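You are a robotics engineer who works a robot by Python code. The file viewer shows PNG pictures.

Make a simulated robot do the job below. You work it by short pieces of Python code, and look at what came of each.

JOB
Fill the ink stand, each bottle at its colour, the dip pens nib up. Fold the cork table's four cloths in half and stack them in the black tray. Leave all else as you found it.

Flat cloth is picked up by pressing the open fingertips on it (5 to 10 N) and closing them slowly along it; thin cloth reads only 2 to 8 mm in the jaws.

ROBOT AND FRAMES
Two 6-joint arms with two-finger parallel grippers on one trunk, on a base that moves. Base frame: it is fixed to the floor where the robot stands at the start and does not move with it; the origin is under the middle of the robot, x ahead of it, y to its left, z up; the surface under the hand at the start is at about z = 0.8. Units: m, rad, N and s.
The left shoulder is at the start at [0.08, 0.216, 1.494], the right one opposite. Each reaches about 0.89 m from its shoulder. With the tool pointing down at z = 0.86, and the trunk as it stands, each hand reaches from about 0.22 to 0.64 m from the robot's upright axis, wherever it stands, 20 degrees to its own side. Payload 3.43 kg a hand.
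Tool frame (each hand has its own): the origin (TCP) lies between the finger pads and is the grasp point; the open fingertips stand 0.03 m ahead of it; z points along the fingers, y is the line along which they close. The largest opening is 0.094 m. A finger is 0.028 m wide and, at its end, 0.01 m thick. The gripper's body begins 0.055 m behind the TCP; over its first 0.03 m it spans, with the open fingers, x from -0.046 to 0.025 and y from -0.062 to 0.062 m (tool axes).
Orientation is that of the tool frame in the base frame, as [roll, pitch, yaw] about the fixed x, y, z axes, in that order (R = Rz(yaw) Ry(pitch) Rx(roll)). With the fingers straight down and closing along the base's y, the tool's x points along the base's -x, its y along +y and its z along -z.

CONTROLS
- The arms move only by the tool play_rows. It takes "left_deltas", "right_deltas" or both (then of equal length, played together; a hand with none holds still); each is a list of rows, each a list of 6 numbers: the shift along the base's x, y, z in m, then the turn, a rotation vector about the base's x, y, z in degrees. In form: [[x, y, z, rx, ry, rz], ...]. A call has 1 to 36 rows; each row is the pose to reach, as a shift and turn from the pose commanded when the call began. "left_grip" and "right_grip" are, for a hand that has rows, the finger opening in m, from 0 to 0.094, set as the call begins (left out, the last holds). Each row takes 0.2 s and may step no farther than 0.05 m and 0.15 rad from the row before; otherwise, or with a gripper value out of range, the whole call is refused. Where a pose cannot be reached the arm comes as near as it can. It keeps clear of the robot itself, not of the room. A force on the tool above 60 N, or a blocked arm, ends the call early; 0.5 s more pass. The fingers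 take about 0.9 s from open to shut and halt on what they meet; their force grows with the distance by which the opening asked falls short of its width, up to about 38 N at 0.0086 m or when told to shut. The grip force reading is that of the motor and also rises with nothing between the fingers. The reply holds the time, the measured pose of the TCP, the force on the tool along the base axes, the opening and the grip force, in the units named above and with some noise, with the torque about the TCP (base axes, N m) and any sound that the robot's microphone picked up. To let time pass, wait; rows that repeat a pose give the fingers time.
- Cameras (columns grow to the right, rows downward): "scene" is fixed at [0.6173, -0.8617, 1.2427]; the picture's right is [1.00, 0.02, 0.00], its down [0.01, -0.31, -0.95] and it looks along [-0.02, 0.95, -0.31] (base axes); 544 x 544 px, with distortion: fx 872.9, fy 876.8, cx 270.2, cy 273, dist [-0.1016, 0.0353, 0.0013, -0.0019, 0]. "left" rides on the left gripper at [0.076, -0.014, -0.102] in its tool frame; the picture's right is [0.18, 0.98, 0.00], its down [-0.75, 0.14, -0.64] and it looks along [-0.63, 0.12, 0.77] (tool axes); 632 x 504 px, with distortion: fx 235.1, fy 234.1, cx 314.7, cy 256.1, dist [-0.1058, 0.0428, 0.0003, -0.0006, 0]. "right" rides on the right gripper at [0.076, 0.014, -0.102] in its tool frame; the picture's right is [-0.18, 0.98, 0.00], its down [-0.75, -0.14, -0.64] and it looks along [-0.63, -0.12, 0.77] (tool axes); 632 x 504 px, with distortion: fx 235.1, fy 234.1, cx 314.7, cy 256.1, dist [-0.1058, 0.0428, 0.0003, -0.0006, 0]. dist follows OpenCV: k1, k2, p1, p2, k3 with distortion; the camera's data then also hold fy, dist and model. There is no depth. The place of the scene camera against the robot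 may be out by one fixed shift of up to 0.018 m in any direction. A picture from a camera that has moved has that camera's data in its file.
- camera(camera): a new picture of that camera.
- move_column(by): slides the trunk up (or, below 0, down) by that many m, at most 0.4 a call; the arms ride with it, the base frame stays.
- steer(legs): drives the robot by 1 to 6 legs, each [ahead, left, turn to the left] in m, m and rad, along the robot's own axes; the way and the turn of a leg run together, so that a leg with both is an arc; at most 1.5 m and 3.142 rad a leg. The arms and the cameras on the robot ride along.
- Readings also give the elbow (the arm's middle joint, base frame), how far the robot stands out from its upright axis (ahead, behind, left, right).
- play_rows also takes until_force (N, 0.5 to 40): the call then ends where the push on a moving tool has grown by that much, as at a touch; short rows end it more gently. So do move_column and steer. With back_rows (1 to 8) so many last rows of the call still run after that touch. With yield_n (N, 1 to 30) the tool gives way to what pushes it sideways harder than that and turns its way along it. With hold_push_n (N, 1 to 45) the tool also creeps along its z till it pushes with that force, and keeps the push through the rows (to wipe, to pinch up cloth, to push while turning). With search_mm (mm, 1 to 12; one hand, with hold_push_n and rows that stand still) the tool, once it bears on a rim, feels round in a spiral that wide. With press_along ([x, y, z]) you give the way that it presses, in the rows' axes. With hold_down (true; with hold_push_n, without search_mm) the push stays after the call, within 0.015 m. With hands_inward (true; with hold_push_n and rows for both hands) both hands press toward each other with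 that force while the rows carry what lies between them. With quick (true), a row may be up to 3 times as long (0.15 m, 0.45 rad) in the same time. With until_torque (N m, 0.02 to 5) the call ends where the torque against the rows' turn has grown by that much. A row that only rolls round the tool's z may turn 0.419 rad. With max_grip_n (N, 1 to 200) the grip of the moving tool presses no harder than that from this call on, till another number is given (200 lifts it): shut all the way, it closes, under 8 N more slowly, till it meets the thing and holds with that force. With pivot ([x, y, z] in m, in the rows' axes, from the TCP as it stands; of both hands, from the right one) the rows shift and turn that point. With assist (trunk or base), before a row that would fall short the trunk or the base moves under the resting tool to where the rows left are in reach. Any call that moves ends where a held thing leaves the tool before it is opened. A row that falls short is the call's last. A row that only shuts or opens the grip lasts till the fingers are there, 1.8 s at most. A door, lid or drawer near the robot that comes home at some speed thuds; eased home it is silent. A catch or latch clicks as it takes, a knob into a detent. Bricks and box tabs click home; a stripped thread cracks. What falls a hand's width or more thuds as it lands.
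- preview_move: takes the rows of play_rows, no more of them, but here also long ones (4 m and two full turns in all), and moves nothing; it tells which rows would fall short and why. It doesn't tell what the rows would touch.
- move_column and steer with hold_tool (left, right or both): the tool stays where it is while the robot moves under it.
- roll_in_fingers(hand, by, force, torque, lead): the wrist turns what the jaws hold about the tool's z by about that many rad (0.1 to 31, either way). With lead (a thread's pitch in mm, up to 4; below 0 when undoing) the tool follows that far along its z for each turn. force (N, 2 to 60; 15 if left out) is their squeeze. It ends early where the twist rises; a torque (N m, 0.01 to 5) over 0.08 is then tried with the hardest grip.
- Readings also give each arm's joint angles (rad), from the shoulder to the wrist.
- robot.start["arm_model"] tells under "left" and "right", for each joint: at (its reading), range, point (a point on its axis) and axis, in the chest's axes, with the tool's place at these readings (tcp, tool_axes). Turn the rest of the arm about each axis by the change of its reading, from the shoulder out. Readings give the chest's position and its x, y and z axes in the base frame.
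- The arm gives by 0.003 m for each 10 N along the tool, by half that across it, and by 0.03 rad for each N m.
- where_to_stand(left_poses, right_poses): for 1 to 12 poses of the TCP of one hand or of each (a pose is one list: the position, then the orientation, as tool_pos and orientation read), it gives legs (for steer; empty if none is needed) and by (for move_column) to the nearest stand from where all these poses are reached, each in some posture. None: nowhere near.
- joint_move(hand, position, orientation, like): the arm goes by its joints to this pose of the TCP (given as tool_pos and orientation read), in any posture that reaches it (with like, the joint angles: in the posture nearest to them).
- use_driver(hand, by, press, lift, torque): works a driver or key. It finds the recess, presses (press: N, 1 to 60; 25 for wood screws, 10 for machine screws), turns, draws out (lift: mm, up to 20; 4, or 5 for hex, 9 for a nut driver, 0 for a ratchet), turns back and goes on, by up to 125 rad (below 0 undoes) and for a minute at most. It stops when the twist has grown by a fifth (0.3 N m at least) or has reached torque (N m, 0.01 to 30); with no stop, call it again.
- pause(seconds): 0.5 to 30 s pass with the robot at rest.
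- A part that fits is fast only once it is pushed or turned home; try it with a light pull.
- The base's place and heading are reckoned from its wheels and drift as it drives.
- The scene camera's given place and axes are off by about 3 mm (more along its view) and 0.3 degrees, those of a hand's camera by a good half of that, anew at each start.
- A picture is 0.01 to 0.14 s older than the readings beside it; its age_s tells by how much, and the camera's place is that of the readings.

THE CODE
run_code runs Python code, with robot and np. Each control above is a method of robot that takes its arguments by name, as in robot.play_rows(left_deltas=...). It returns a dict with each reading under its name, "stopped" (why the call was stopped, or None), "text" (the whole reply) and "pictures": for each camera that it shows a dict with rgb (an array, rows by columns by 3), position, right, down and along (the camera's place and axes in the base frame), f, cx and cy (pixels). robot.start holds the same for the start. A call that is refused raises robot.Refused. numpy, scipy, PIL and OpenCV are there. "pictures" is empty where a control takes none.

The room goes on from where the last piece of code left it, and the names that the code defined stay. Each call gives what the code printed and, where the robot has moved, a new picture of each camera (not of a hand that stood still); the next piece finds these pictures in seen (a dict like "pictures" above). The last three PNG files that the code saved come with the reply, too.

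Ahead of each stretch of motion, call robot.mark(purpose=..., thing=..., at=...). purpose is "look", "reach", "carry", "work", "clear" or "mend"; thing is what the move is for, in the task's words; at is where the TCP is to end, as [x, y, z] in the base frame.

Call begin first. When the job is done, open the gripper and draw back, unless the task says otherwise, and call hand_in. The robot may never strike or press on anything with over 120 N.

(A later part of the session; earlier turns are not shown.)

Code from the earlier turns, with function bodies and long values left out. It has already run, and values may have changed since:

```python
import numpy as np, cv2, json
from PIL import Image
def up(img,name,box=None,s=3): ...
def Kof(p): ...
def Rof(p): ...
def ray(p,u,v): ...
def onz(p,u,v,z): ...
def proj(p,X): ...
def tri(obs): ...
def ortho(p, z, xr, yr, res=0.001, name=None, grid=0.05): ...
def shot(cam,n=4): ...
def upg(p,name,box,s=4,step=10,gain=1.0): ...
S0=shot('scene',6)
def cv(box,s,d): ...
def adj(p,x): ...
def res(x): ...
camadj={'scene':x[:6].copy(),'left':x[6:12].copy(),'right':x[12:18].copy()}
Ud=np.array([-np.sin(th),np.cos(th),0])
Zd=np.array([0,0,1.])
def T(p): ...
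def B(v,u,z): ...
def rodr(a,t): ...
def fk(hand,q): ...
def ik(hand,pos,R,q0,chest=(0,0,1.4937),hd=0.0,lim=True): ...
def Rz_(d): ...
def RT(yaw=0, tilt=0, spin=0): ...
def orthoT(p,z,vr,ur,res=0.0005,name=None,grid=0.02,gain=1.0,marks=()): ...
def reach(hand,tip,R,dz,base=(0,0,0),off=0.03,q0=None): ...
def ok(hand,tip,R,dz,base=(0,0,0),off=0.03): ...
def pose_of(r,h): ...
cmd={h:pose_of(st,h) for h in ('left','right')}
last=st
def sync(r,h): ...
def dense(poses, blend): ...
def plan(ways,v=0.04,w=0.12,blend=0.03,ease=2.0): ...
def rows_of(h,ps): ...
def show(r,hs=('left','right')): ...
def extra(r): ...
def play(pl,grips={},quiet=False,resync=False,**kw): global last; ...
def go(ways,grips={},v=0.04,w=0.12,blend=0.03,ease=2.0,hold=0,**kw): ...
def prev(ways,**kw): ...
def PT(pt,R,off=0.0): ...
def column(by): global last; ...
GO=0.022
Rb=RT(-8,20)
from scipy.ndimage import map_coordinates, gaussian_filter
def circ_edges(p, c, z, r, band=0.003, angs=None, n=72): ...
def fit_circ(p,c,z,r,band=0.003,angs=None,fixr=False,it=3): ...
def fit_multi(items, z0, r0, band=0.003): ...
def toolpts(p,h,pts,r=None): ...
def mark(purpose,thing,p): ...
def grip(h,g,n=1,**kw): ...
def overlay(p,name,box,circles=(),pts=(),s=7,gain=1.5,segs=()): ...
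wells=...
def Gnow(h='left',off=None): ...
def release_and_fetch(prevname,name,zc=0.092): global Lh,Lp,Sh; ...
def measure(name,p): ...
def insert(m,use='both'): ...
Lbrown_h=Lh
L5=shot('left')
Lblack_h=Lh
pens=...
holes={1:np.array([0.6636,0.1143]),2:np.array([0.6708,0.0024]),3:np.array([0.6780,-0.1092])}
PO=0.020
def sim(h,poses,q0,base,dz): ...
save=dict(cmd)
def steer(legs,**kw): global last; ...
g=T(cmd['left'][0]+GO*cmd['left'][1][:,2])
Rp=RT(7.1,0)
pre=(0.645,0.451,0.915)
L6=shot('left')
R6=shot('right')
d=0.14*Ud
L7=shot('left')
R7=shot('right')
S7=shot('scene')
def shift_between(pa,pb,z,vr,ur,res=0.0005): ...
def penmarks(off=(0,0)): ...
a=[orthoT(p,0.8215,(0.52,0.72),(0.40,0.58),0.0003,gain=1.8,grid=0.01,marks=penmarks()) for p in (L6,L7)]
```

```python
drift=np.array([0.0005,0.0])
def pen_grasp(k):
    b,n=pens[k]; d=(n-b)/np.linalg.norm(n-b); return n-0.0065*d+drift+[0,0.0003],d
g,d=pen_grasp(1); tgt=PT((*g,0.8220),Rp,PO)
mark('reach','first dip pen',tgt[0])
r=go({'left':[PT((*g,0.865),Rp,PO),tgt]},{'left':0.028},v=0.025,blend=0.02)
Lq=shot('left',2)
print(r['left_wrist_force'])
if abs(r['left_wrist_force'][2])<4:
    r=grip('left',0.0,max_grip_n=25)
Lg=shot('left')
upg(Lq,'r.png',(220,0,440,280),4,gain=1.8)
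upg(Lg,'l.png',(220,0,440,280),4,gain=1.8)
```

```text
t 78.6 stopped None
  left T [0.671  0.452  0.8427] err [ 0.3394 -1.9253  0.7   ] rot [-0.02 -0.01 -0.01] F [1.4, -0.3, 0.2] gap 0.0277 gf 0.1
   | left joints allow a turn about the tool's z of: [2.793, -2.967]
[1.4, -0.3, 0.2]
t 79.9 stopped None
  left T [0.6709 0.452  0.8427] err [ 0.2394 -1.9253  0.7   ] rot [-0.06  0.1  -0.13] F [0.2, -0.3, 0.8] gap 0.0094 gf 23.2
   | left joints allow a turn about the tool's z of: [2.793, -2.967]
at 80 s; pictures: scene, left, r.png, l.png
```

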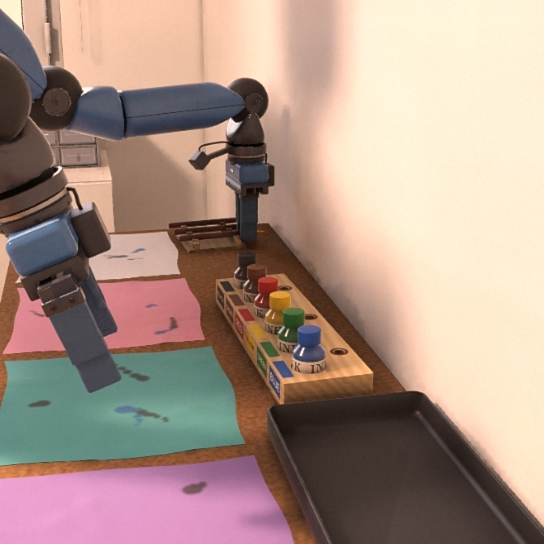

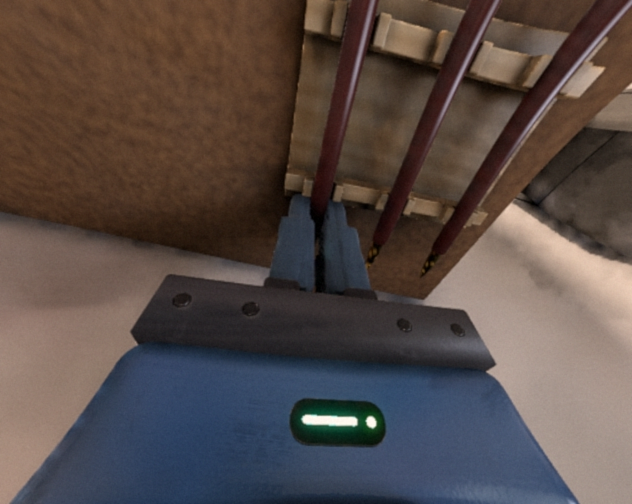

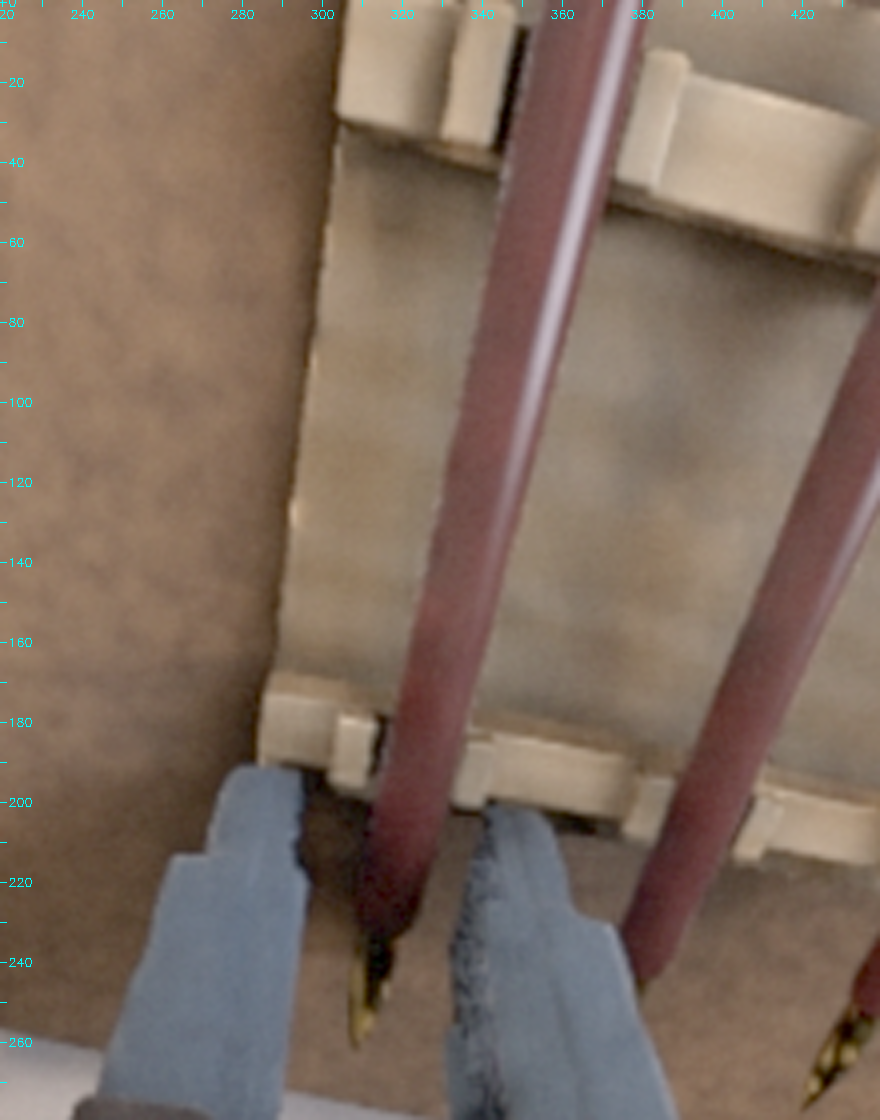

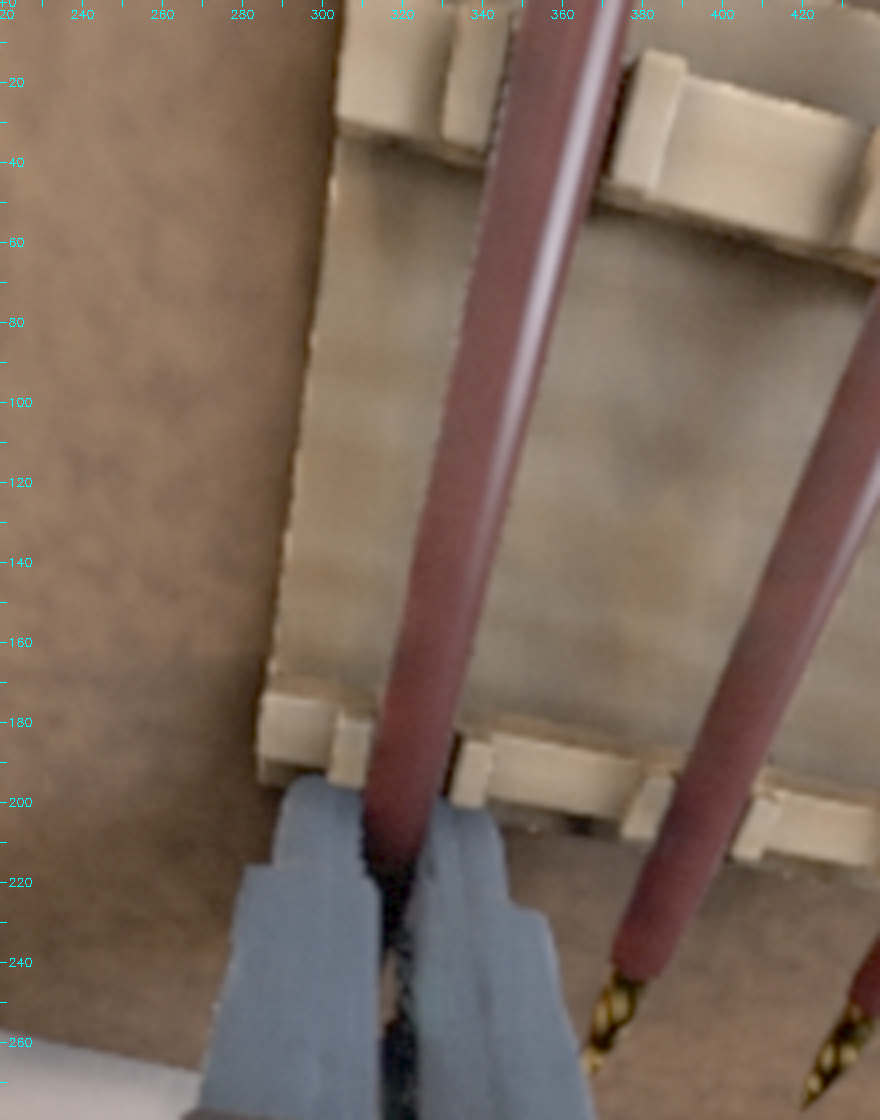

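```python
print(last['robot x, y, heading'],last['chest position'])
sync(last,'left')
yaws={3:-10,2:-3,1:4}
def pen_carry(hn,name,fast=0.036):
    g=T(cmd['left'][0]+PO*cmd['left'][1][:,2]); h=holes[hn]+drift; yaw=yaws[hn]
    ws=[PT((g[0]-0.002,g[1],0.885),Rp,PO),PT((0.662,0.5*g[1]+0.5*max(h[1],0.1),1.0),RT((7+yaw)/2,48),PO),PT((*h,1.03),RT(yaw,90),PO),PT((*h,0.967),RT(yaw,90),PO)]
    mark('carry',name,PT((*h,0.927),RT(yaw,90),PO)[0])
    return ws
ws=pen_carry(3,'first dip pen'); prev({'left':ws},v=0.036,w=0.11)
pl=plan({'left':ws},v=0.036,w=0.11)
for p,R in pl['left'][::2]: print(T(p+PO*R[:,2]+0.119*R[:,0]),T(p+0.10*R[:,0]-0.11*R[:,2]),T(p+PO*R[:,2]-0.033*R[:,0]))
r=play(pl)
Lh=shot('left');Sh=shot('scene',8);Rh=shot('right')
```

```text
[-0.0356, 0.1373, -0.001] [-0.0301, 0.136, 1.3438]
24 rows: every row is in reach
[0.5524 0.4375 0.8315] [0.5715 0.4399 0.9614] [0.7033 0.456  0.8312]
[0.5502 0.4282 0.8832] [0.5654 0.4303 1.0137] [0.7011 0.4462 0.8876]
[0.5522 0.392  0.8884] [0.5396 0.3927 1.0191] [0.6993 0.4045 0.9245]
[0.5589 0.352  0.8935] [0.5192 0.3523 1.0187] [0.6955 0.3589 0.9599]
[0.5702 0.3117 0.9018] [0.5051 0.3126 1.0159] [0.69   0.3132 0.9954]
[0.5856 0.265  0.9094] [0.4993 0.2679 1.0084] [0.6845 0.2622 1.0248]
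[0.6019 0.1949 0.9062] [0.5033 0.2015 0.9927] [0.6843 0.1914 1.0339]
[0.6193 0.1243 0.9038] [0.5102 0.1346 0.9763] [0.6839 0.1206 1.0414]
[0.6373 0.0532 0.9036] [0.5198 0.0673 0.9606] [0.6828 0.05   1.0486]
[ 0.6556 -0.0184  0.9055] [ 0.5319 -0.0005  0.9462] [ 0.6812 -0.0205  1.0553]
[ 0.6741 -0.0903  0.9081] [ 0.5466 -0.0686  0.9313] [ 0.679  -0.0908  1.06  ]
[ 0.6785 -0.1092  0.8566] [ 0.5505 -0.0866  0.8756] [ 0.6785 -0.1092  1.0086]
t 85.2 stopped None
  left T [ 0.6591 -0.1053  0.9669] err [ 0.1986  0.4672 -0.1   ] rot [-0.19 -0.11 -0.08] F [0.4, -0.8, 2.4] gap 0.0092 gf 23.7
   | left joints allow a turn about the tool's z of: [4.712, -1.222]
at 85 s; pictures: scene, left
```

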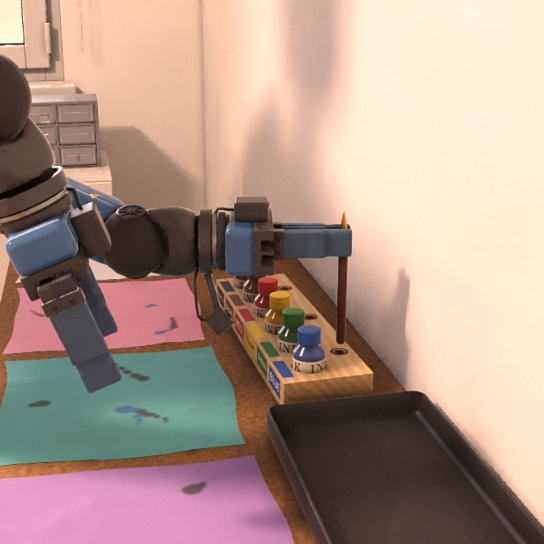

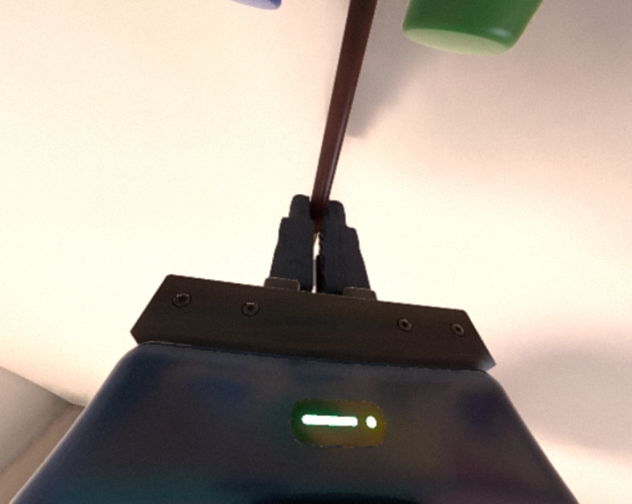

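```python
def strip_centres(p,A,C,half=0.011,n=25):
    # centre pixels of a dark rod between 3D guesses A and C
    out=[];ws=[]
    im=gaussian_filter(np.log(p['rgb'].astype(float)+10).mean(2),0.5)
    for X in np.linspace(A,C,n):
        view=X-np.array(p['position']); s=np.cross(C-A,view); s/=np.linalg.norm(s)
        t=np.linspace(-half,half,111); uv=proj(p,X+t[:,None]*s)
        if uv.min()<1 or uv[:,0].max()>im.shape[1]-2 or uv[:,1].max()>im.shape[0]-2: continue
        y=map_coordinates(gaussian_filter(p['rgb'].astype(float).mean(2),0.5),[uv[:,1],uv[:,0]],order=3); g=np.gradient(y)
        i=g[:55+10].argmin(); j=45+g[45:].argmax()
        if not(0<i<110 and 0<j<110): continue
        sub=lambda k:k+0.5*(g[k-1]-g[k+1])/(g[k-1]-2*g[k]+g[k+1])
        a,b=np.interp([sub(i),sub(j)],np.arange(111),t)
        if 0.008<b-a<0.012: out.append(proj(p,(X+0.5*(a+b)*s)[None])[0]); ws.append(b-a)
    return np.array(out),np.median(ws)
def plane_of(p,uv):
    D=np.array([ray(p,*q)[1] for q in uv]); n=np.linalg.svd(D)[2][-1]
    e=np.abs(D@n); k=e<=max(2.5*np.median(e),1e-4); n=np.linalg.svd(D[k])[2][-1]
    return n,n@np.array(p['position'])
def pen_measure(hn,Lh,Sh):
    P,R=pose_of(last,'left'); G=P+PO*R[:,2]
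    Sa=adj(Sh,camadj['scene']); 
    f=fit_circ(adj(Sref,camadj['scene']),holes[hn],0.8361,0.0102,0.0025)[0]; h=holes[hn]+drift
    Sa['position']=Sa['position']+B(h[0]-f[0],h[1]-f[1],0)
    uvL,wL=strip_centres(Lh,G+0.02*R[:,0],G+0.10*R[:,0]); uvS,wS=strip_centres(Sa,G+0.022*R[:,0],G+0.113*R[:,0],n=40)
    nL,dL=plane_of(Lh,uvL); nS,dS=plane_of(Sa,uvS)
    at=lambda z:T(np.linalg.solve(np.array([nL,nS,Zd]),[dL,dS,z]))
    top,bot=at(T(G)[2]),at(T(G)[2]-0.119)
    print('ring',f,'n',len(uvL),len(uvS),'w',wL,wS); print('G',T(G),'top',top,'butt',bot,'hole',h,'lean deg',np.degrees((top-bot)[:2]/0.119))
    uv=proj(Sa,B(*h,0.8361)[None])[0]; box=(int(uv[0])-40,int(uv[1])-60,int(uv[0])+40,int(uv[1])+25)
    overlay(Sa,'s.png',box,[(*h,0.8361,0.0102,(0,255,0)),(*bot,0.005,(255,255,0))],s=9,segs=[(B(*top),B(*bot))])
    return top,bot,h
Sref=S7
pm=pen_measure(3,Lh,Sh)
# caps as a check on the sideways place
for k in ('green','blue'):
    print(k,'before',[fit_circ(p,wells[k],0.879,0.0122,0.003,angs=np.arange(-100,101,5))[0] for p in (Lbrown_h,)], 'well',wells[k])
overlay(Lh,'l.png',(200,0,560,240),[(*(wells[k]+drift),z,0.0122,(255,0,0)) for k in ('green','blue') for z in (0.879,)],s=3,segs=[(B(*pm[0]),B(*pm[1]))],gain=1.0)
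```

```text
ring [ 0.6771 -0.1152  0.0103  0.1637] n 24 37 w 0.009716880251772548 0.009674660880942178
G [ 0.6788 -0.1088  0.9669] top [ 0.6806 -0.109   0.9669] butt [ 0.6796 -0.1093  0.8479] hole [ 0.6785 -0.1092] lean deg [0.4437 0.1415]
green before [array([ 0.6314, -0.0849,  0.0126,  0.1948])] well [ 0.6313 -0.0844]
blue before [array([ 0.6375, -0.1419,  0.0123,  0.1702])] well [ 0.6355 -0.141 ]
at 85 s; pictures: s.png, l.png
```

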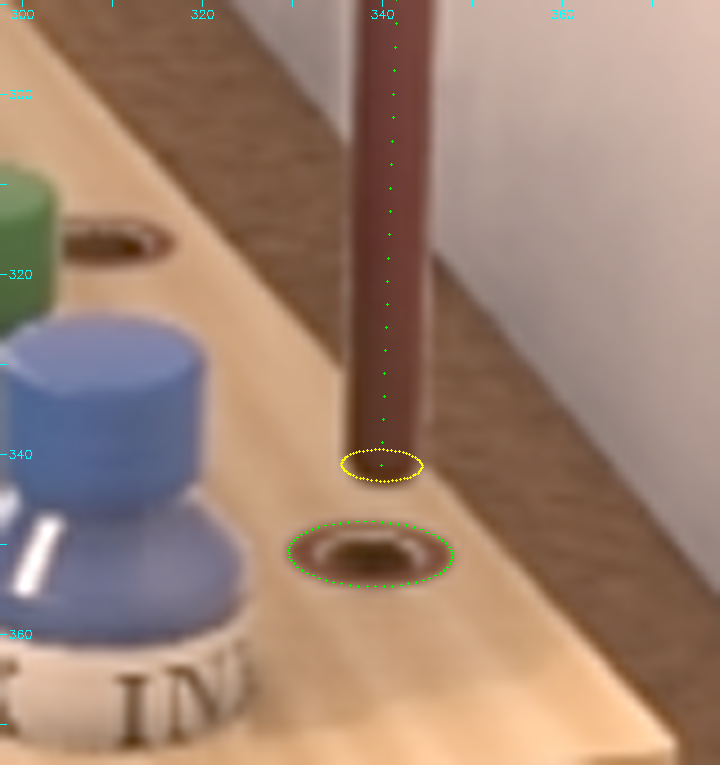

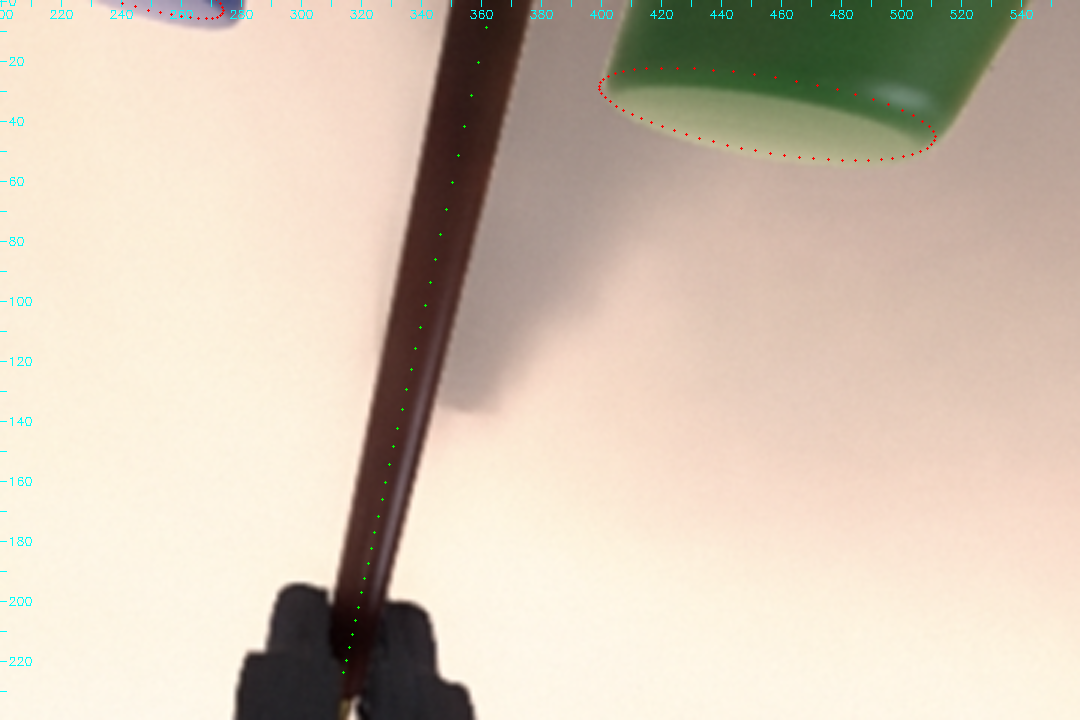

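```python
def pen_insert(pm,du=0.0007,zend=0.922):
    top,bot,h=pm; d=h+[0,du]-bot[:2]; print('corr',d*1000); assert np.abs(d).max()<0.004
    p,R=cmd['left']; g=T(p+PO*R[:,2]); w=g[:2]+d
    r=go({'left':[PT((*w,0.960),R,PO),PT((*w,zend),R,PO)]},v=0.005,blend=0.002,ease=1.0,until_force=5)
    G=Gnow(off=PO); print('end',G,'butt z',G[2]-0.119); return G
G=pen_insert(pm)
Si=shot('scene'); upg(Si,'s.png',(180,200,400,400),5)
```

```text
corr [-1.1454  0.7854]
t 88.0 stopped stopped in row 11 (left hand): the force on the tool changed by as much as was asked; the commanded pose now lies on the row's line, as far along as the tool got
  left T [ 0.658  -0.1048  0.9277] err [0.2878 0.2506 5.7   ] rot [-0.23 -0.14 -0.19] F [1.3, -1.1, 1.5] gap 0.0092 gf 23.5
   | left joints allow a turn about the tool's z of: [5.061, -0.873]
   | stopped in row 11 (left hand): the force on the tool changed by as much as was asked; the commanded pose now lies on the row's line, as far along as the tool got
end [ 0.6777 -0.1083  0.9277] butt z 0.8087464766324619
at 88 s; pictures: scene, left, s.png
```

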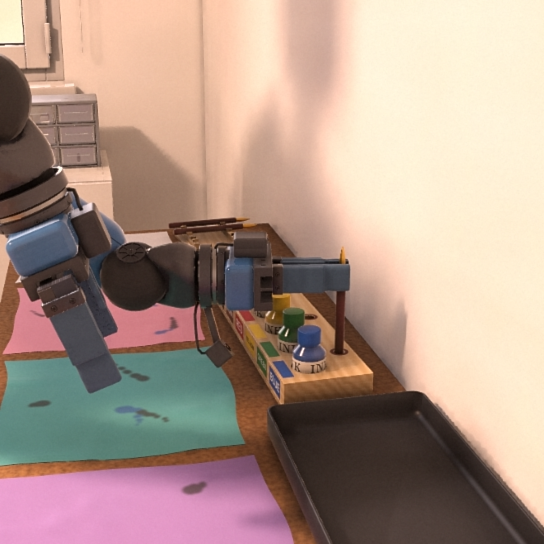

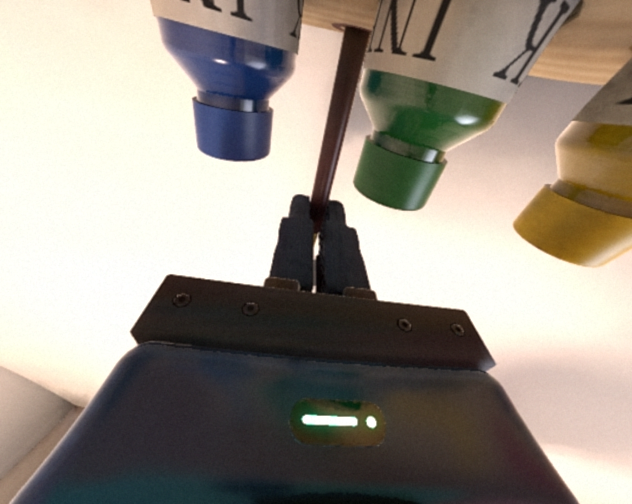

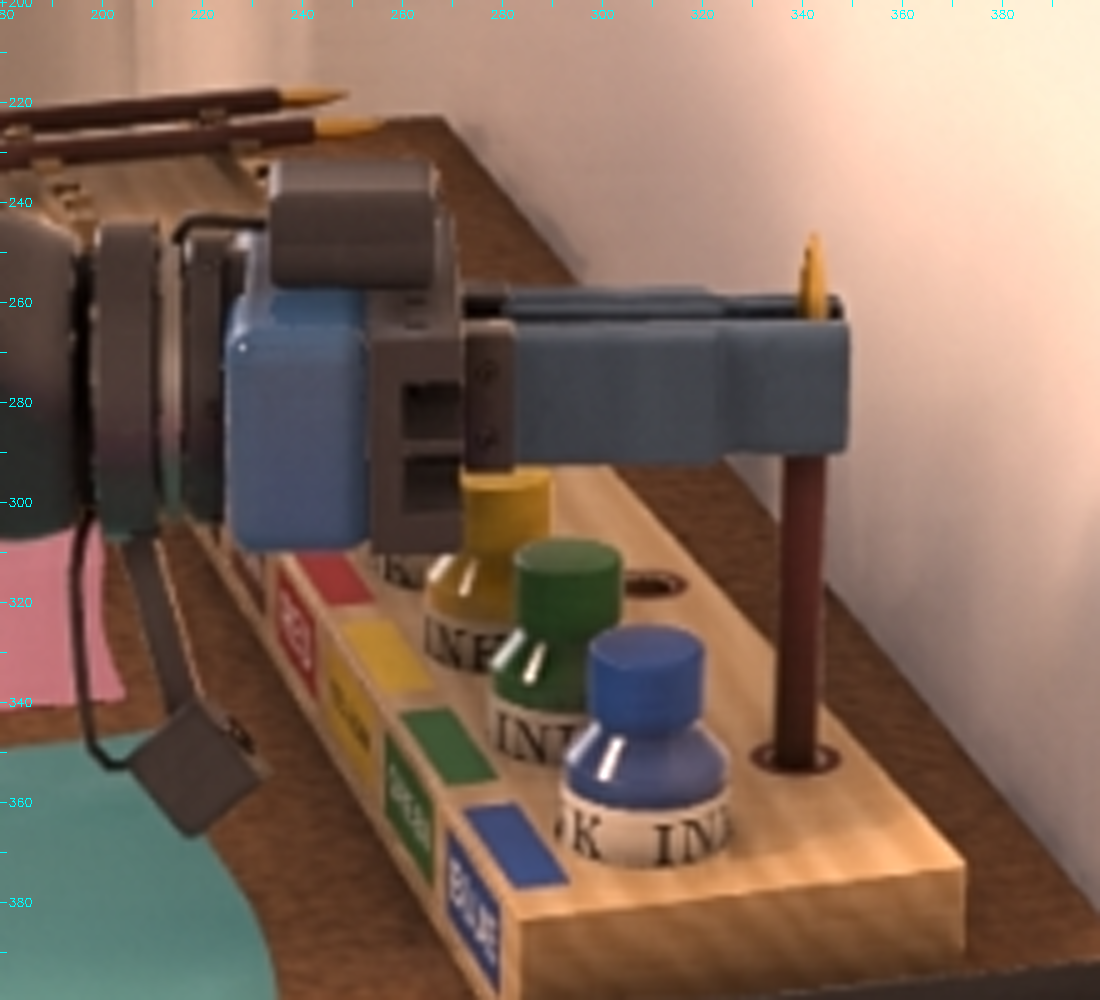

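```python
def pen_next(prevname,k,name):
    global Lq
    p,R=cmd['left']; g=T(p+PO*R[:,2]); back=g+T(-0.035*R[:,2])+[0,0,0.025]
    mark('clear',prevname,PT(back,R,PO)[0])
    grip('left',0.032,quiet=True)
    q,d=pen_grasp(k); q=q-[0,0.0005]; tgt=PT((*q,0.8220),Rp,PO)
    mark('reach',name,tgt[0])
    mid=(0.645,0.5*(g[1]+q[1]),0.965)
    ws=[PT(back,R,PO),PT(mid,RT(0,45),PO),PT((*q,0.885),Rp,PO),tgt]
    pl=plan({'left':ws},v=0.04,w=0.125,blend=[0.015,0.05,0.025],ease=2.5)
    r=play(pl)
    Lq=shot('left',2)
    assert r['stopped'] is None and np.abs(r['left_wrist_force']).max()<4.5
    r=grip('left',0.0,max_grip_n=25)
    assert 0.007<r['left_finger_gap']<0.012
pen_next('first dip pen',2,'second dip pen')
Sref=shot('scene')
r=go({'left':pen_carry(2,'second dip pen')},v=0.036,w=0.11)
Lh=shot('left');Sh=shot('scene',8)
Sref=S0
pm=pen_measure(2,Lh,Sh)
overlay(Lh,'l.png',(150,0,560,240),[(*(wells[k]+drift),z,0.0122,(255,0,0)) for k in ('yellow','red') for z in (0.879,)],s=3,segs=[(B(*pm[0]),B(*pm[1]))],gain=1.0)
for k in ('yellow','red','brown','black'):
    print(k,'before',[fit_circ(p,wells[k],0.879,0.0122,0.003,angs=np.arange(-100,101,5))[0] for p in ((Lbrown_h,Lblack_h) if k in('yellow','red') else (Lblack_h,L6))], 'well',wells[k])
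```

```text
t 93.1 stopped None
  left T [0.6653 0.4951 0.8415] err [-0.2855  0.2366 -0.5   ] rot [ 0.19  0.07 -0.19] F [1.5, -0.7, 1.0] gap 0.0322 gf 0.1
   | left joints allow a turn about the tool's z of: [2.793, -3.142]
t 94.7 stopped None
  left T [0.6653 0.4954 0.8416] err [-0.3855  0.5366 -0.4   ] rot [ 0.22  0.32 -0.19] F [1.3, -1.0, 0.4] gap 0.0094 gf 23.7
   | left joints allow a turn about the tool's z of: [2.793, -3.142]
t 99.3 stopped None
  left T [0.6505 0.0033 0.9665] err [-0.7895 -0.3464 -0.5   ] rot [ 0.09 -0.05  0.25] F [0.8, -0.3, 2.4] gap 0.0092 gf 22.7
   | left joints allow a turn about the tool's z of: [4.538, -1.396]
ring [ 0.6699 -0.0036  0.0104  0.2007] n 24 37 w 0.009747671744203356 0.00943343699696498
G [0.6705 0.0023 0.9665] top [0.6717 0.0024 0.9665] butt [0.6719 0.0024 0.8475] hole [0.6713 0.0024] lean deg [-0.1029  0.0074]
yellow before [array([ 0.6277, -0.0282,  0.0126,  0.1031]), array([ 0.6277, -0.0291,  0.0131,  0.2529])] well [ 0.6276 -0.0287]
red before [array([0.6239, 0.0281, 0.0123, 0.1854]), array([0.6241, 0.028 , 0.0127, 0.1704])] well [0.624  0.0271]
brown before [array([0.6198, 0.0837, 0.0122, 0.1367]), array([0.6189, 0.0837, 0.0124, 0.7516])] well [0.6206 0.0833]
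black before [array([0.6157, 0.1387, 0.0147, 0.2337]), array([0.6171, 0.1384, 0.0126, 0.1208])] well [0.6169 0.1392]
at 99 s; pictures: scene, left, s.png, l.png
```

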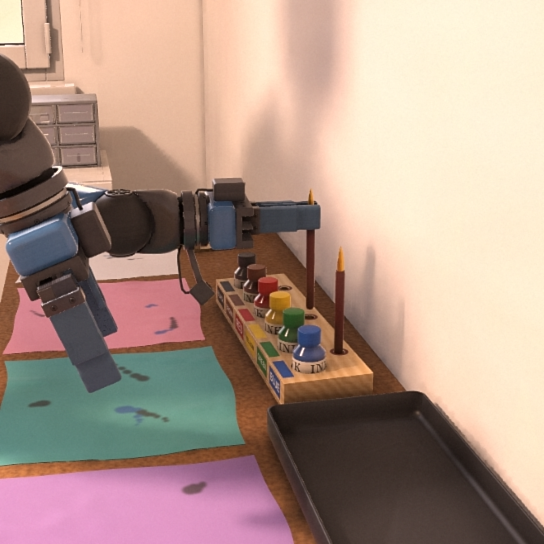

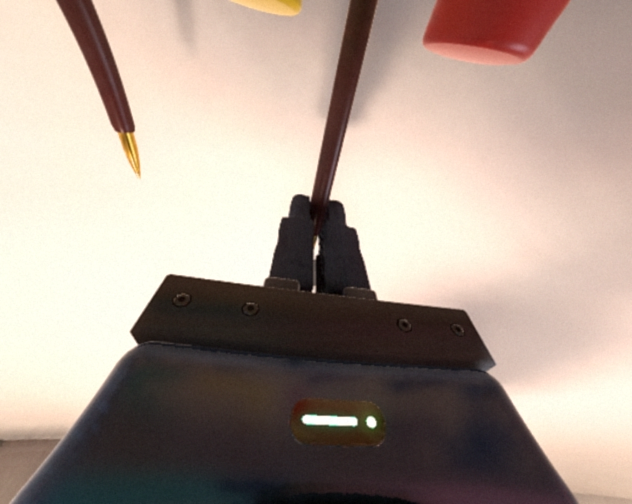

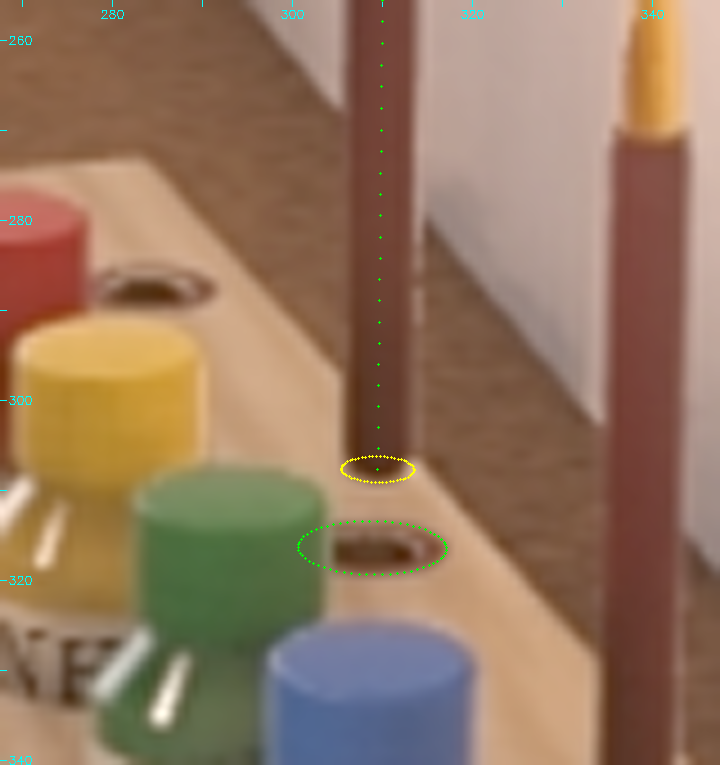

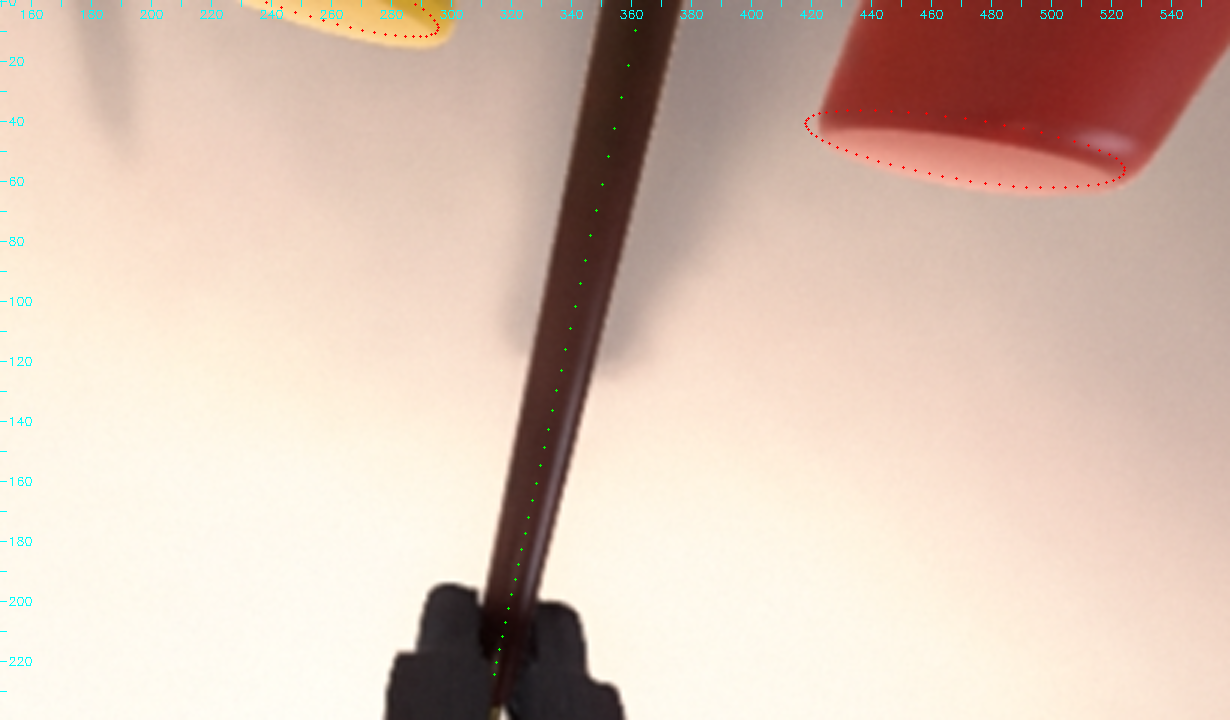

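```python
G=pen_insert(pm,du=0.0003,zend=0.924)
assert G[2]<0.931
pen_next('second dip pen',3,'third dip pen')
r=go({'left':pen_carry(1,'third dip pen')},v=0.036,w=0.11)
Lh=shot('left');Sh=shot('scene',8)
pm=pen_measure(1,Lh,Sh)
overlay(Lh,'l.png',(150,0,560,240),[(*(wells[k]+drift),z,0.0122,(255,0,0)) for k in ('brown','black') for z in (0.879,)],s=3,segs=[(B(*pm[0]),B(*pm[1]))],gain=1.0)
```

```text
corr [-0.6458  0.3368]
t 102.2 stopped stopped in row 10 (left hand): the force on the tool changed by as much as was asked; the commanded pose now lies on the row's line, as far along as the tool got
  left T [0.6505 0.0043 0.9269] err [-0.2858  0.4658  2.9   ] rot [ 0.09 -0.05  0.31] F [2.1, 0.4, 3.3] gap 0.0094 gf 23.6
   | left joints allow a turn about the tool's z of: [4.712, -1.222]
   | stopped in row 10 (left hand): the force on the tool changed by as much as was asked; the commanded pose now lies on the row's line, as far along as the tool got
end [0.6705 0.0034 0.9269] butt z 0.8079211309614196
t 107.3 stopped None
  left T [0.6606 0.5384 0.8413] err [ 0.4054  0.478  -0.7   ] rot [-0.07  0.28 -0.13] F [0.8, -1.0, 1.2] gap 0.0322 gf 0.0
   | left joints allow a turn about the tool's z of: [2.618, -3.142]
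t 108.8 stopped None
  left T [0.6602 0.5377 0.8408] err [ 0.2054 -0.222  -1.2   ] rot [-0.11  0.39 -0.13] F [1.5, -1.2, -0.4] gap 0.0092 gf 23.7
   | left joints allow a turn about the tool's z of: [2.618, -3.142]
t 113.1 stopped None
  left T [0.6445 0.1124 0.9662] err [ 0.4939 -0.4024 -0.8   ] rot [-0.08  0.2  -0.04] F [2.3, -0.8, 1.6] gap 0.0092 gf 23.9
   | left joints allow a turn about the tool's z of: [4.363, -1.396]
ring [0.6629 0.1089 0.0102 0.2233] n 24 36 w 0.009977399170185784 0.008995642584290812
G [0.6645 0.1138 0.9661] top [0.6645 0.1138 0.9661] butt [0.6643 0.1137 0.8471] hole [0.6641 0.1143] lean deg [0.0886 0.0641]
at 113 s; pictures: scene, left, s.png, l.png
```

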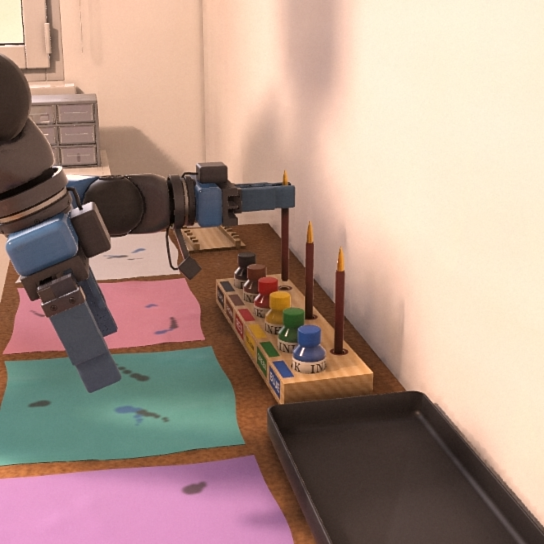

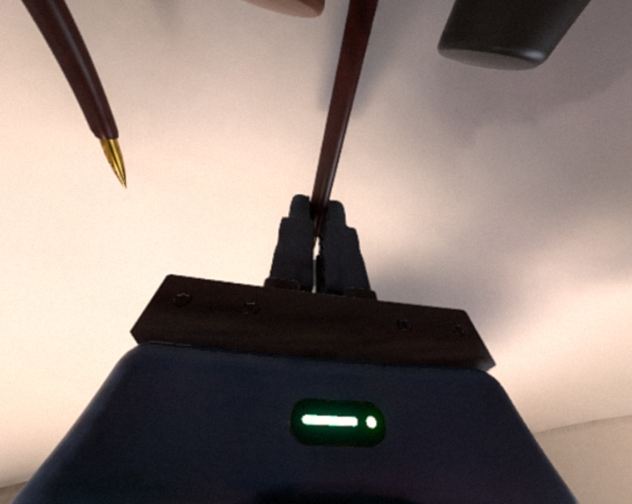

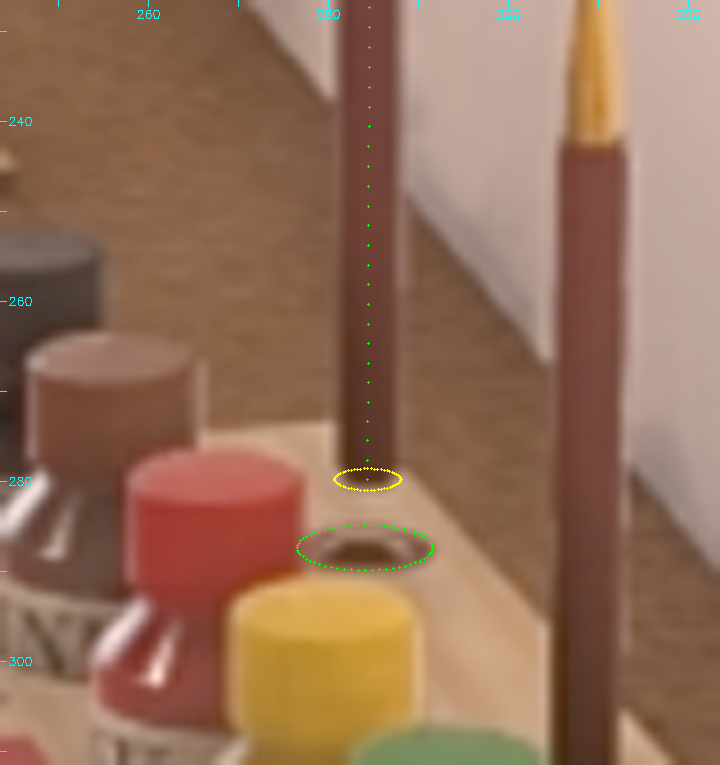

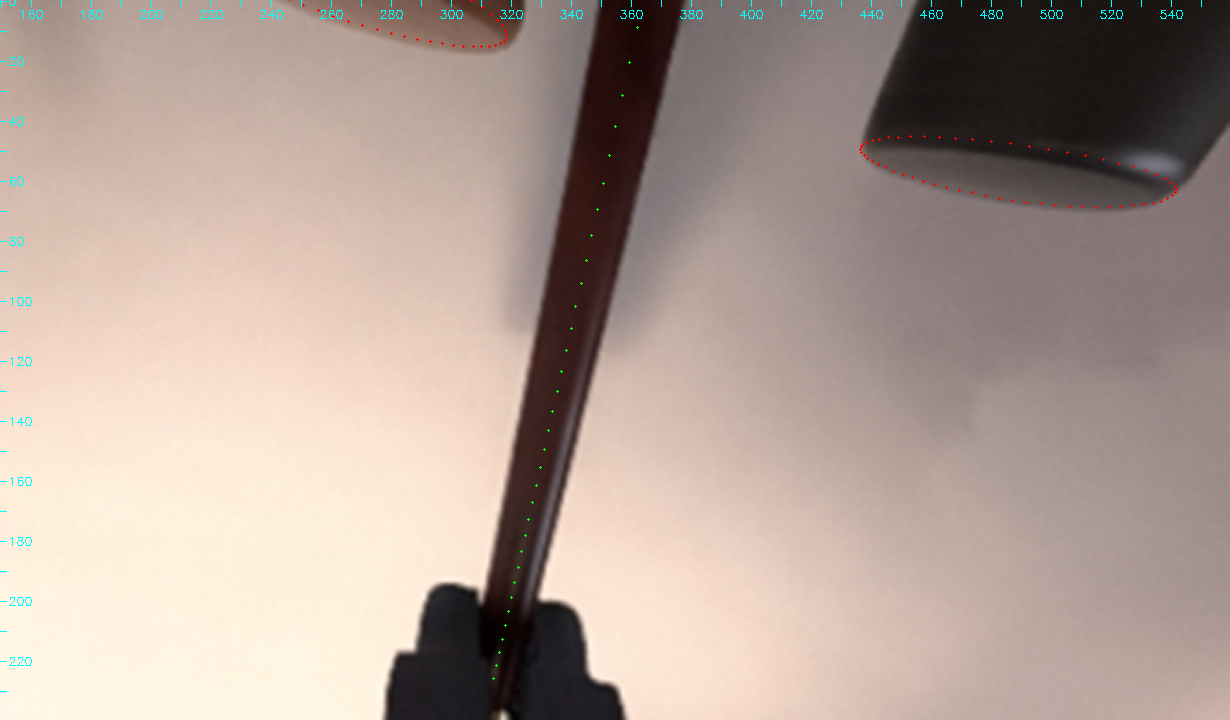

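```python
G=pen_insert(pm,du=0.0005,zend=0.924)
assert G[2]<0.931
print(last['left_joint angles'],last['right_joint angles'])
```

```text
corr [-0.2463  1.1144]
t 115.8 stopped stopped in row 10 (left hand): the force on the tool changed by as much as was asked; the commanded pose now lies on the row's line, as far along as the tool got
  left T [0.6434 0.1135 0.9266] err [-0.3226 -0.6363  2.6   ] rot [-0.08  0.2   0.07] F [1.0, -0.5, 3.9] gap 0.0092 gf 23.7
   | left joints allow a turn about the tool's z of: [4.712, -1.222]
   | stopped in row 10 (left hand): the force on the tool changed by as much as was asked; the commanded pose now lies on the row's line, as far along as the tool got
end [0.6634 0.1149 0.9265] butt z 0.8075243647317426
[-0.419, 0.112, 0.0, 1.384, -1.653, -0.714, 1.682] [0.36, 0.15, 0.0, 2.059, 0.199, -1.906, -0.482]
at 116 s; pictures: scene, left
```

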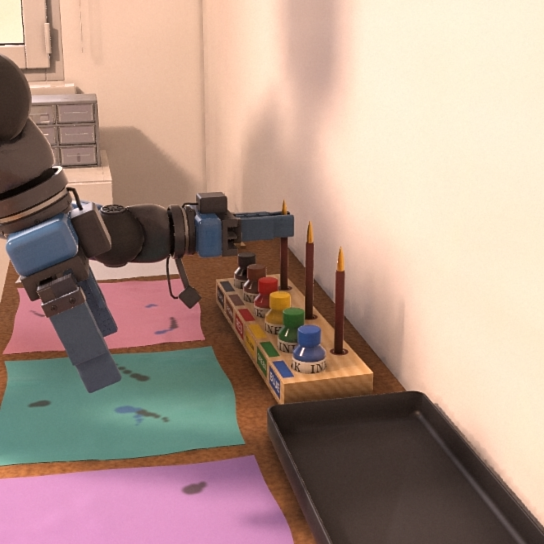

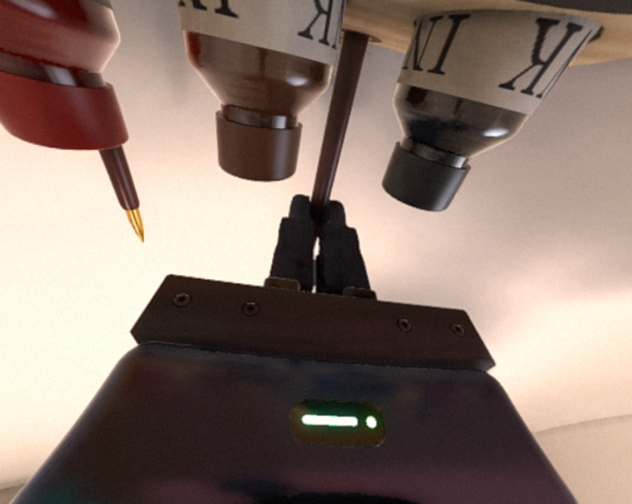

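```python
SG={'left':1,'right':-1}
def CP(h,v,uc,z,tilt,hw=0.098,yaw=0.0):
    R=RT(yaw,tilt,-90*SG[h]); a=np.radians(yaw)
    return PT((v-SG[h]*hw*np.sin(a),uc+SG[h]*hw*np.cos(a),z),R,0.03)
def both(ways,hw=0.098): return {h:[CP(h,*w[:4],hw=hw,yaw=(w[4] if len(w)>4 else 0.0)) for w in ways] for h in SG}
def segd(a,b,c,d):
    A=np.linspace(a,b,12)[:,None];C=np.linspace(c,d,12)[None]; return np.linalg.norm(A-C,axis=2).min()
def sim2(pl,q0,base,dz):
    c=B(base[0],base[1],1.4937+dz); q={h:np.array(q0[h],float) for h in pl}; n=len(pl['left']); st_={h:[] for h in pl}; dmin=9
    for i in range(n):
        ch={}
        for h in pl:
            p,R=pl[h][i]; q[h],e,pts=ik(h,p,R,q[h],c,np.radians(base[2])); st_[h].append(np.r_[q[h],e,pts[3][2]]); ch[h]=[pts[1],pts[3],pts[5],p]
        dmin=min(dmin,min(segd(ch['left'][a],ch['left'][a+1],ch['right'][b],ch['right'][b+1]) for a in range(3) for b in range(3)))
    s=''
    for h in pl:
        Q=np.array(st_[h]); s+=' | %s e%.4f elb%.2f w%.2f..%.2f j7 %.1f step%.2f ez%.2f'%(h[0],Q[:,7].max(),Q[:,3].min(),Q[:,5].min(),Q[:,5].max(),np.abs(Q[:,6]).max(),np.abs(np.diff(Q[:,:7],axis=0)).max(),Q[:,8].min())
    return q,'n%d d%.3f'%(n,dmin)+s
save=dict(cmd)
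qn={h:last[h+'_joint angles'] for h in SG}
p,R=cmd['left']; g=T(p+PO*R[:,2]); back=g+T(-0.035*R[:,2])+[0,0,0.025]
wl=[PT(back,R,PO),PT((0.52,0.36,0.96),RT(0,40,-40),0.03),CP('left',0.415,0.442,0.87,0)]
pr,Rr=cmd['right']
wr=[(pr+B(0,0.02,0),Rr),PT((0.42,0.03,0.92),RT(0,12,45),0.03),CP('right',0.415,0.442,0.87,0)]
pl=plan({'left':wl,'right':wr},blend=[0.015,0.08])
q1,s=sim2(pl,qn,(0,0.14,0),-0.15); print('to white',s)
UT=-0.362
cl={'W':(0.415,0.442),'P':(0.419,0.167),'G':(0.424,-0.106),'V':(0.428,-0.379)}
for h in SG: cmd[h]=CP(h,*cl['W'],0.80,0)
pl=plan(both([(0.415,0.442,0.87,0),(0.44,0.442,0.975,22),(0.47,0.15,0.985,30)])); q2,s=sim2(pl,q1,(0,0.14,0),-0.15); print('lift white',s)
for base in ((0,-0.02,0),(0,-0.05,0),(0,-0.08,0)):
  for dz in (-0.15,-0.12):
    print(base,dz)
    for k in 'PGV':
        v,u=cl[k]
        for h in SG: cmd[h]=CP(h,v,u,0.80,0)
        pl=plan(both([(v,u,0.85,0),(v+0.02,u,0.975,22),(0.49,UT,0.98,30),(0.71,UT,0.975,35),(0.71,UT,0.91,35),(0.625,UT,0.82,32)])); q3,s=sim2(pl,q2,base,dz); print('  ',k,s)
cmd.update(save)
prev({'left':wl,'right':wr},blend=[0.015,0.08])
```

```text
to white n22 d0.160 | l e0.0244 elb1.43 w-2.01..-0.68 j7 2.2 step0.33 ez0.98 | r e0.0000 elb1.05 w-2.01..-1.74 j7 0.7 step0.16 ez0.98
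lift white n15 d0.160 | l e0.0301 elb1.87 w-2.01..-1.88 j7 2.2 step0.16 ez0.98 | r e0.0000 elb0.84 w-1.90..-1.54 j7 1.3 step0.15 ez0.99
(0, -0.02, 0) -0.15
   P n30 d0.178 | l e0.0147 elb0.64 w-2.01..-1.11 j7 1.9 step0.21 ez0.98 | r e0.0000 elb1.04 w-1.96..-1.13 j7 2.0 step0.18 ez0.99
   G n23 d0.178 | l e0.0225 elb0.64 w-2.01..-1.11 j7 1.1 step0.21 ez0.98 | r e0.0000 elb1.04 w-2.00..-1.13 j7 2.0 step0.18 ez0.99
   V n18 d0.170 | l e0.0000 elb0.64 w-1.90..-1.11 j7 0.8 step0.20 ez1.05 | r e0.0000 elb1.04 w-1.97..-1.13 j7 2.1 step0.18 ez1.01
(0, -0.02, 0) -0.12
   P n30 d0.176 | l e0.0000 elb0.43 w-1.93..-0.97 j7 1.9 step0.26 ez1.01 | r e0.0000 elb0.94 w-1.87..-1.03 j7 2.1 step0.19 ez1.02
   G n23 d0.176 | l e0.0000 elb0.43 w-1.96..-0.97 j7 1.0 step0.26 ez1.01 | r e0.0000 elb0.94 w-1.90..-1.03 j7 2.1 step0.19 ez1.01
   V n18 d0.169 | l e0.0000 elb0.42 w-1.83..-0.97 j7 0.8 step0.25 ez1.07 | r e0.0000 elb0.94 w-1.88..-1.03 j7 2.1 step0.19 ez1.03
(0, -0.05, 0) -0.15
   P n30 d0.181 | l e0.0183 elb0.86 w-2.01..-1.17 j7 2.0 step0.17 ez0.98 | r e0.0000 elb1.11 w-1.95..-1.14 j7 2.0 step0.18 ez0.99
   G n23 d0.183 | l e0.0205 elb0.86 w-2.01..-1.17 j7 1.1 step0.17 ez0.98 | r e0.0000 elb1.11 w-2.00..-1.14 j7 2.0 step0.18 ez0.99
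   V n18 d0.175 | l e0.0000 elb0.86 w-1.94..-1.17 j7 0.8 step0.16 ez1.04 | r e0.0000 elb1.11 w-1.98..-1.14 j7 2.0 step0.18 ez1.00
(0, -0.05, 0) -0.12
   P n30 d0.179 | l e0.0000 elb0.73 w-1.95..-1.06 j7 2.0 step0.20 ez1.01 | r e0.0000 elb1.02 w-1.86..-1.04 j7 2.0 step0.18 ez1.02
   G n23 d0.181 | l e0.0000 elb0.73 w-1.96..-1.06 j7 1.1 step0.20 ez1.01 | r e0.0000 elb1.02 w-1.90..-1.04 j7 2.0 step0.18 ez1.01
   V n18 d0.174 | l e0.0000 elb0.73 w-1.87..-1.06 j7 0.8 step0.19 ez1.06 | r e0.0000 elb1.02 w-1.89..-1.04 j7 2.0 step0.18 ez1.03
(0, -0.08, 0) -0.15
   P n30 d0.174 | l e0.0215 elb1.01 w-2.01..-1.21 j7 2.0 step0.17 ez0.98 | r e0.0000 elb1.10 w-1.94..-1.14 j7 1.9 step0.17 ez0.99
   G n23 d0.186 | l e0.0176 elb1.01 w-2.01..-1.21 j7 1.2 step0.15 ez0.98 | r e0.0000 elb1.16 w-2.00..-1.14 j7 1.9 step0.17 ez0.99
   V n18 d0.180 | l e0.0000 elb1.01 w-1.98..-1.21 j7 0.9 step0.15 ez1.03 | r e0.0000 elb1.16 w-1.99..-1.14 j7 2.0 step0.17 ez1.00
(0, -0.08, 0) -0.12
   P n30 d0.173 | l e0.0000 elb0.91 w-1.96..-1.11 j7 2.1 step0.17 ez1.01 | r e0.0000 elb0.99 w-1.85..-1.05 j7 1.9 step0.18 ez1.02
   G n23 d0.185 | l e0.0000 elb0.91 w-1.94..-1.11 j7 1.2 step0.17 ez1.01 | r e0.0000 elb1.08 w-1.90..-1.05 j7 1.9 step0.18 ez1.02
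   V n18 d0.180 | l e0.0000 elb0.91 w-1.90..-1.11 j7 0.9 step0.17 ez1.05 | r e0.0000 elb1.08 w-1.90..-1.05 j7 2.0 step0.18 ez1.02
22 rows: left hand would fall short: row 19, 20, 21, 22 (row 19: joint 5 at its end (1 is at the shoulder); short by 0.011 m and 0.07 rad; the last pose is in reach with the trunk moved by 0.05 m; with assist the robot looks for a place from which the rows are in reach)
right hand would fall short: row 20, 21, 22 (row 20: the arm would meet the robot's body; short by 0.028 m and 0.07 rad; no clear posture reaches the last pose from here; it does with the base -0.071 m ahead and 0.071 to the left; it does with the tool turned by [0.14, 0.227, 0.0] rad about the base axes; with assist the robot looks for
at 116 s; pictures: scene
```

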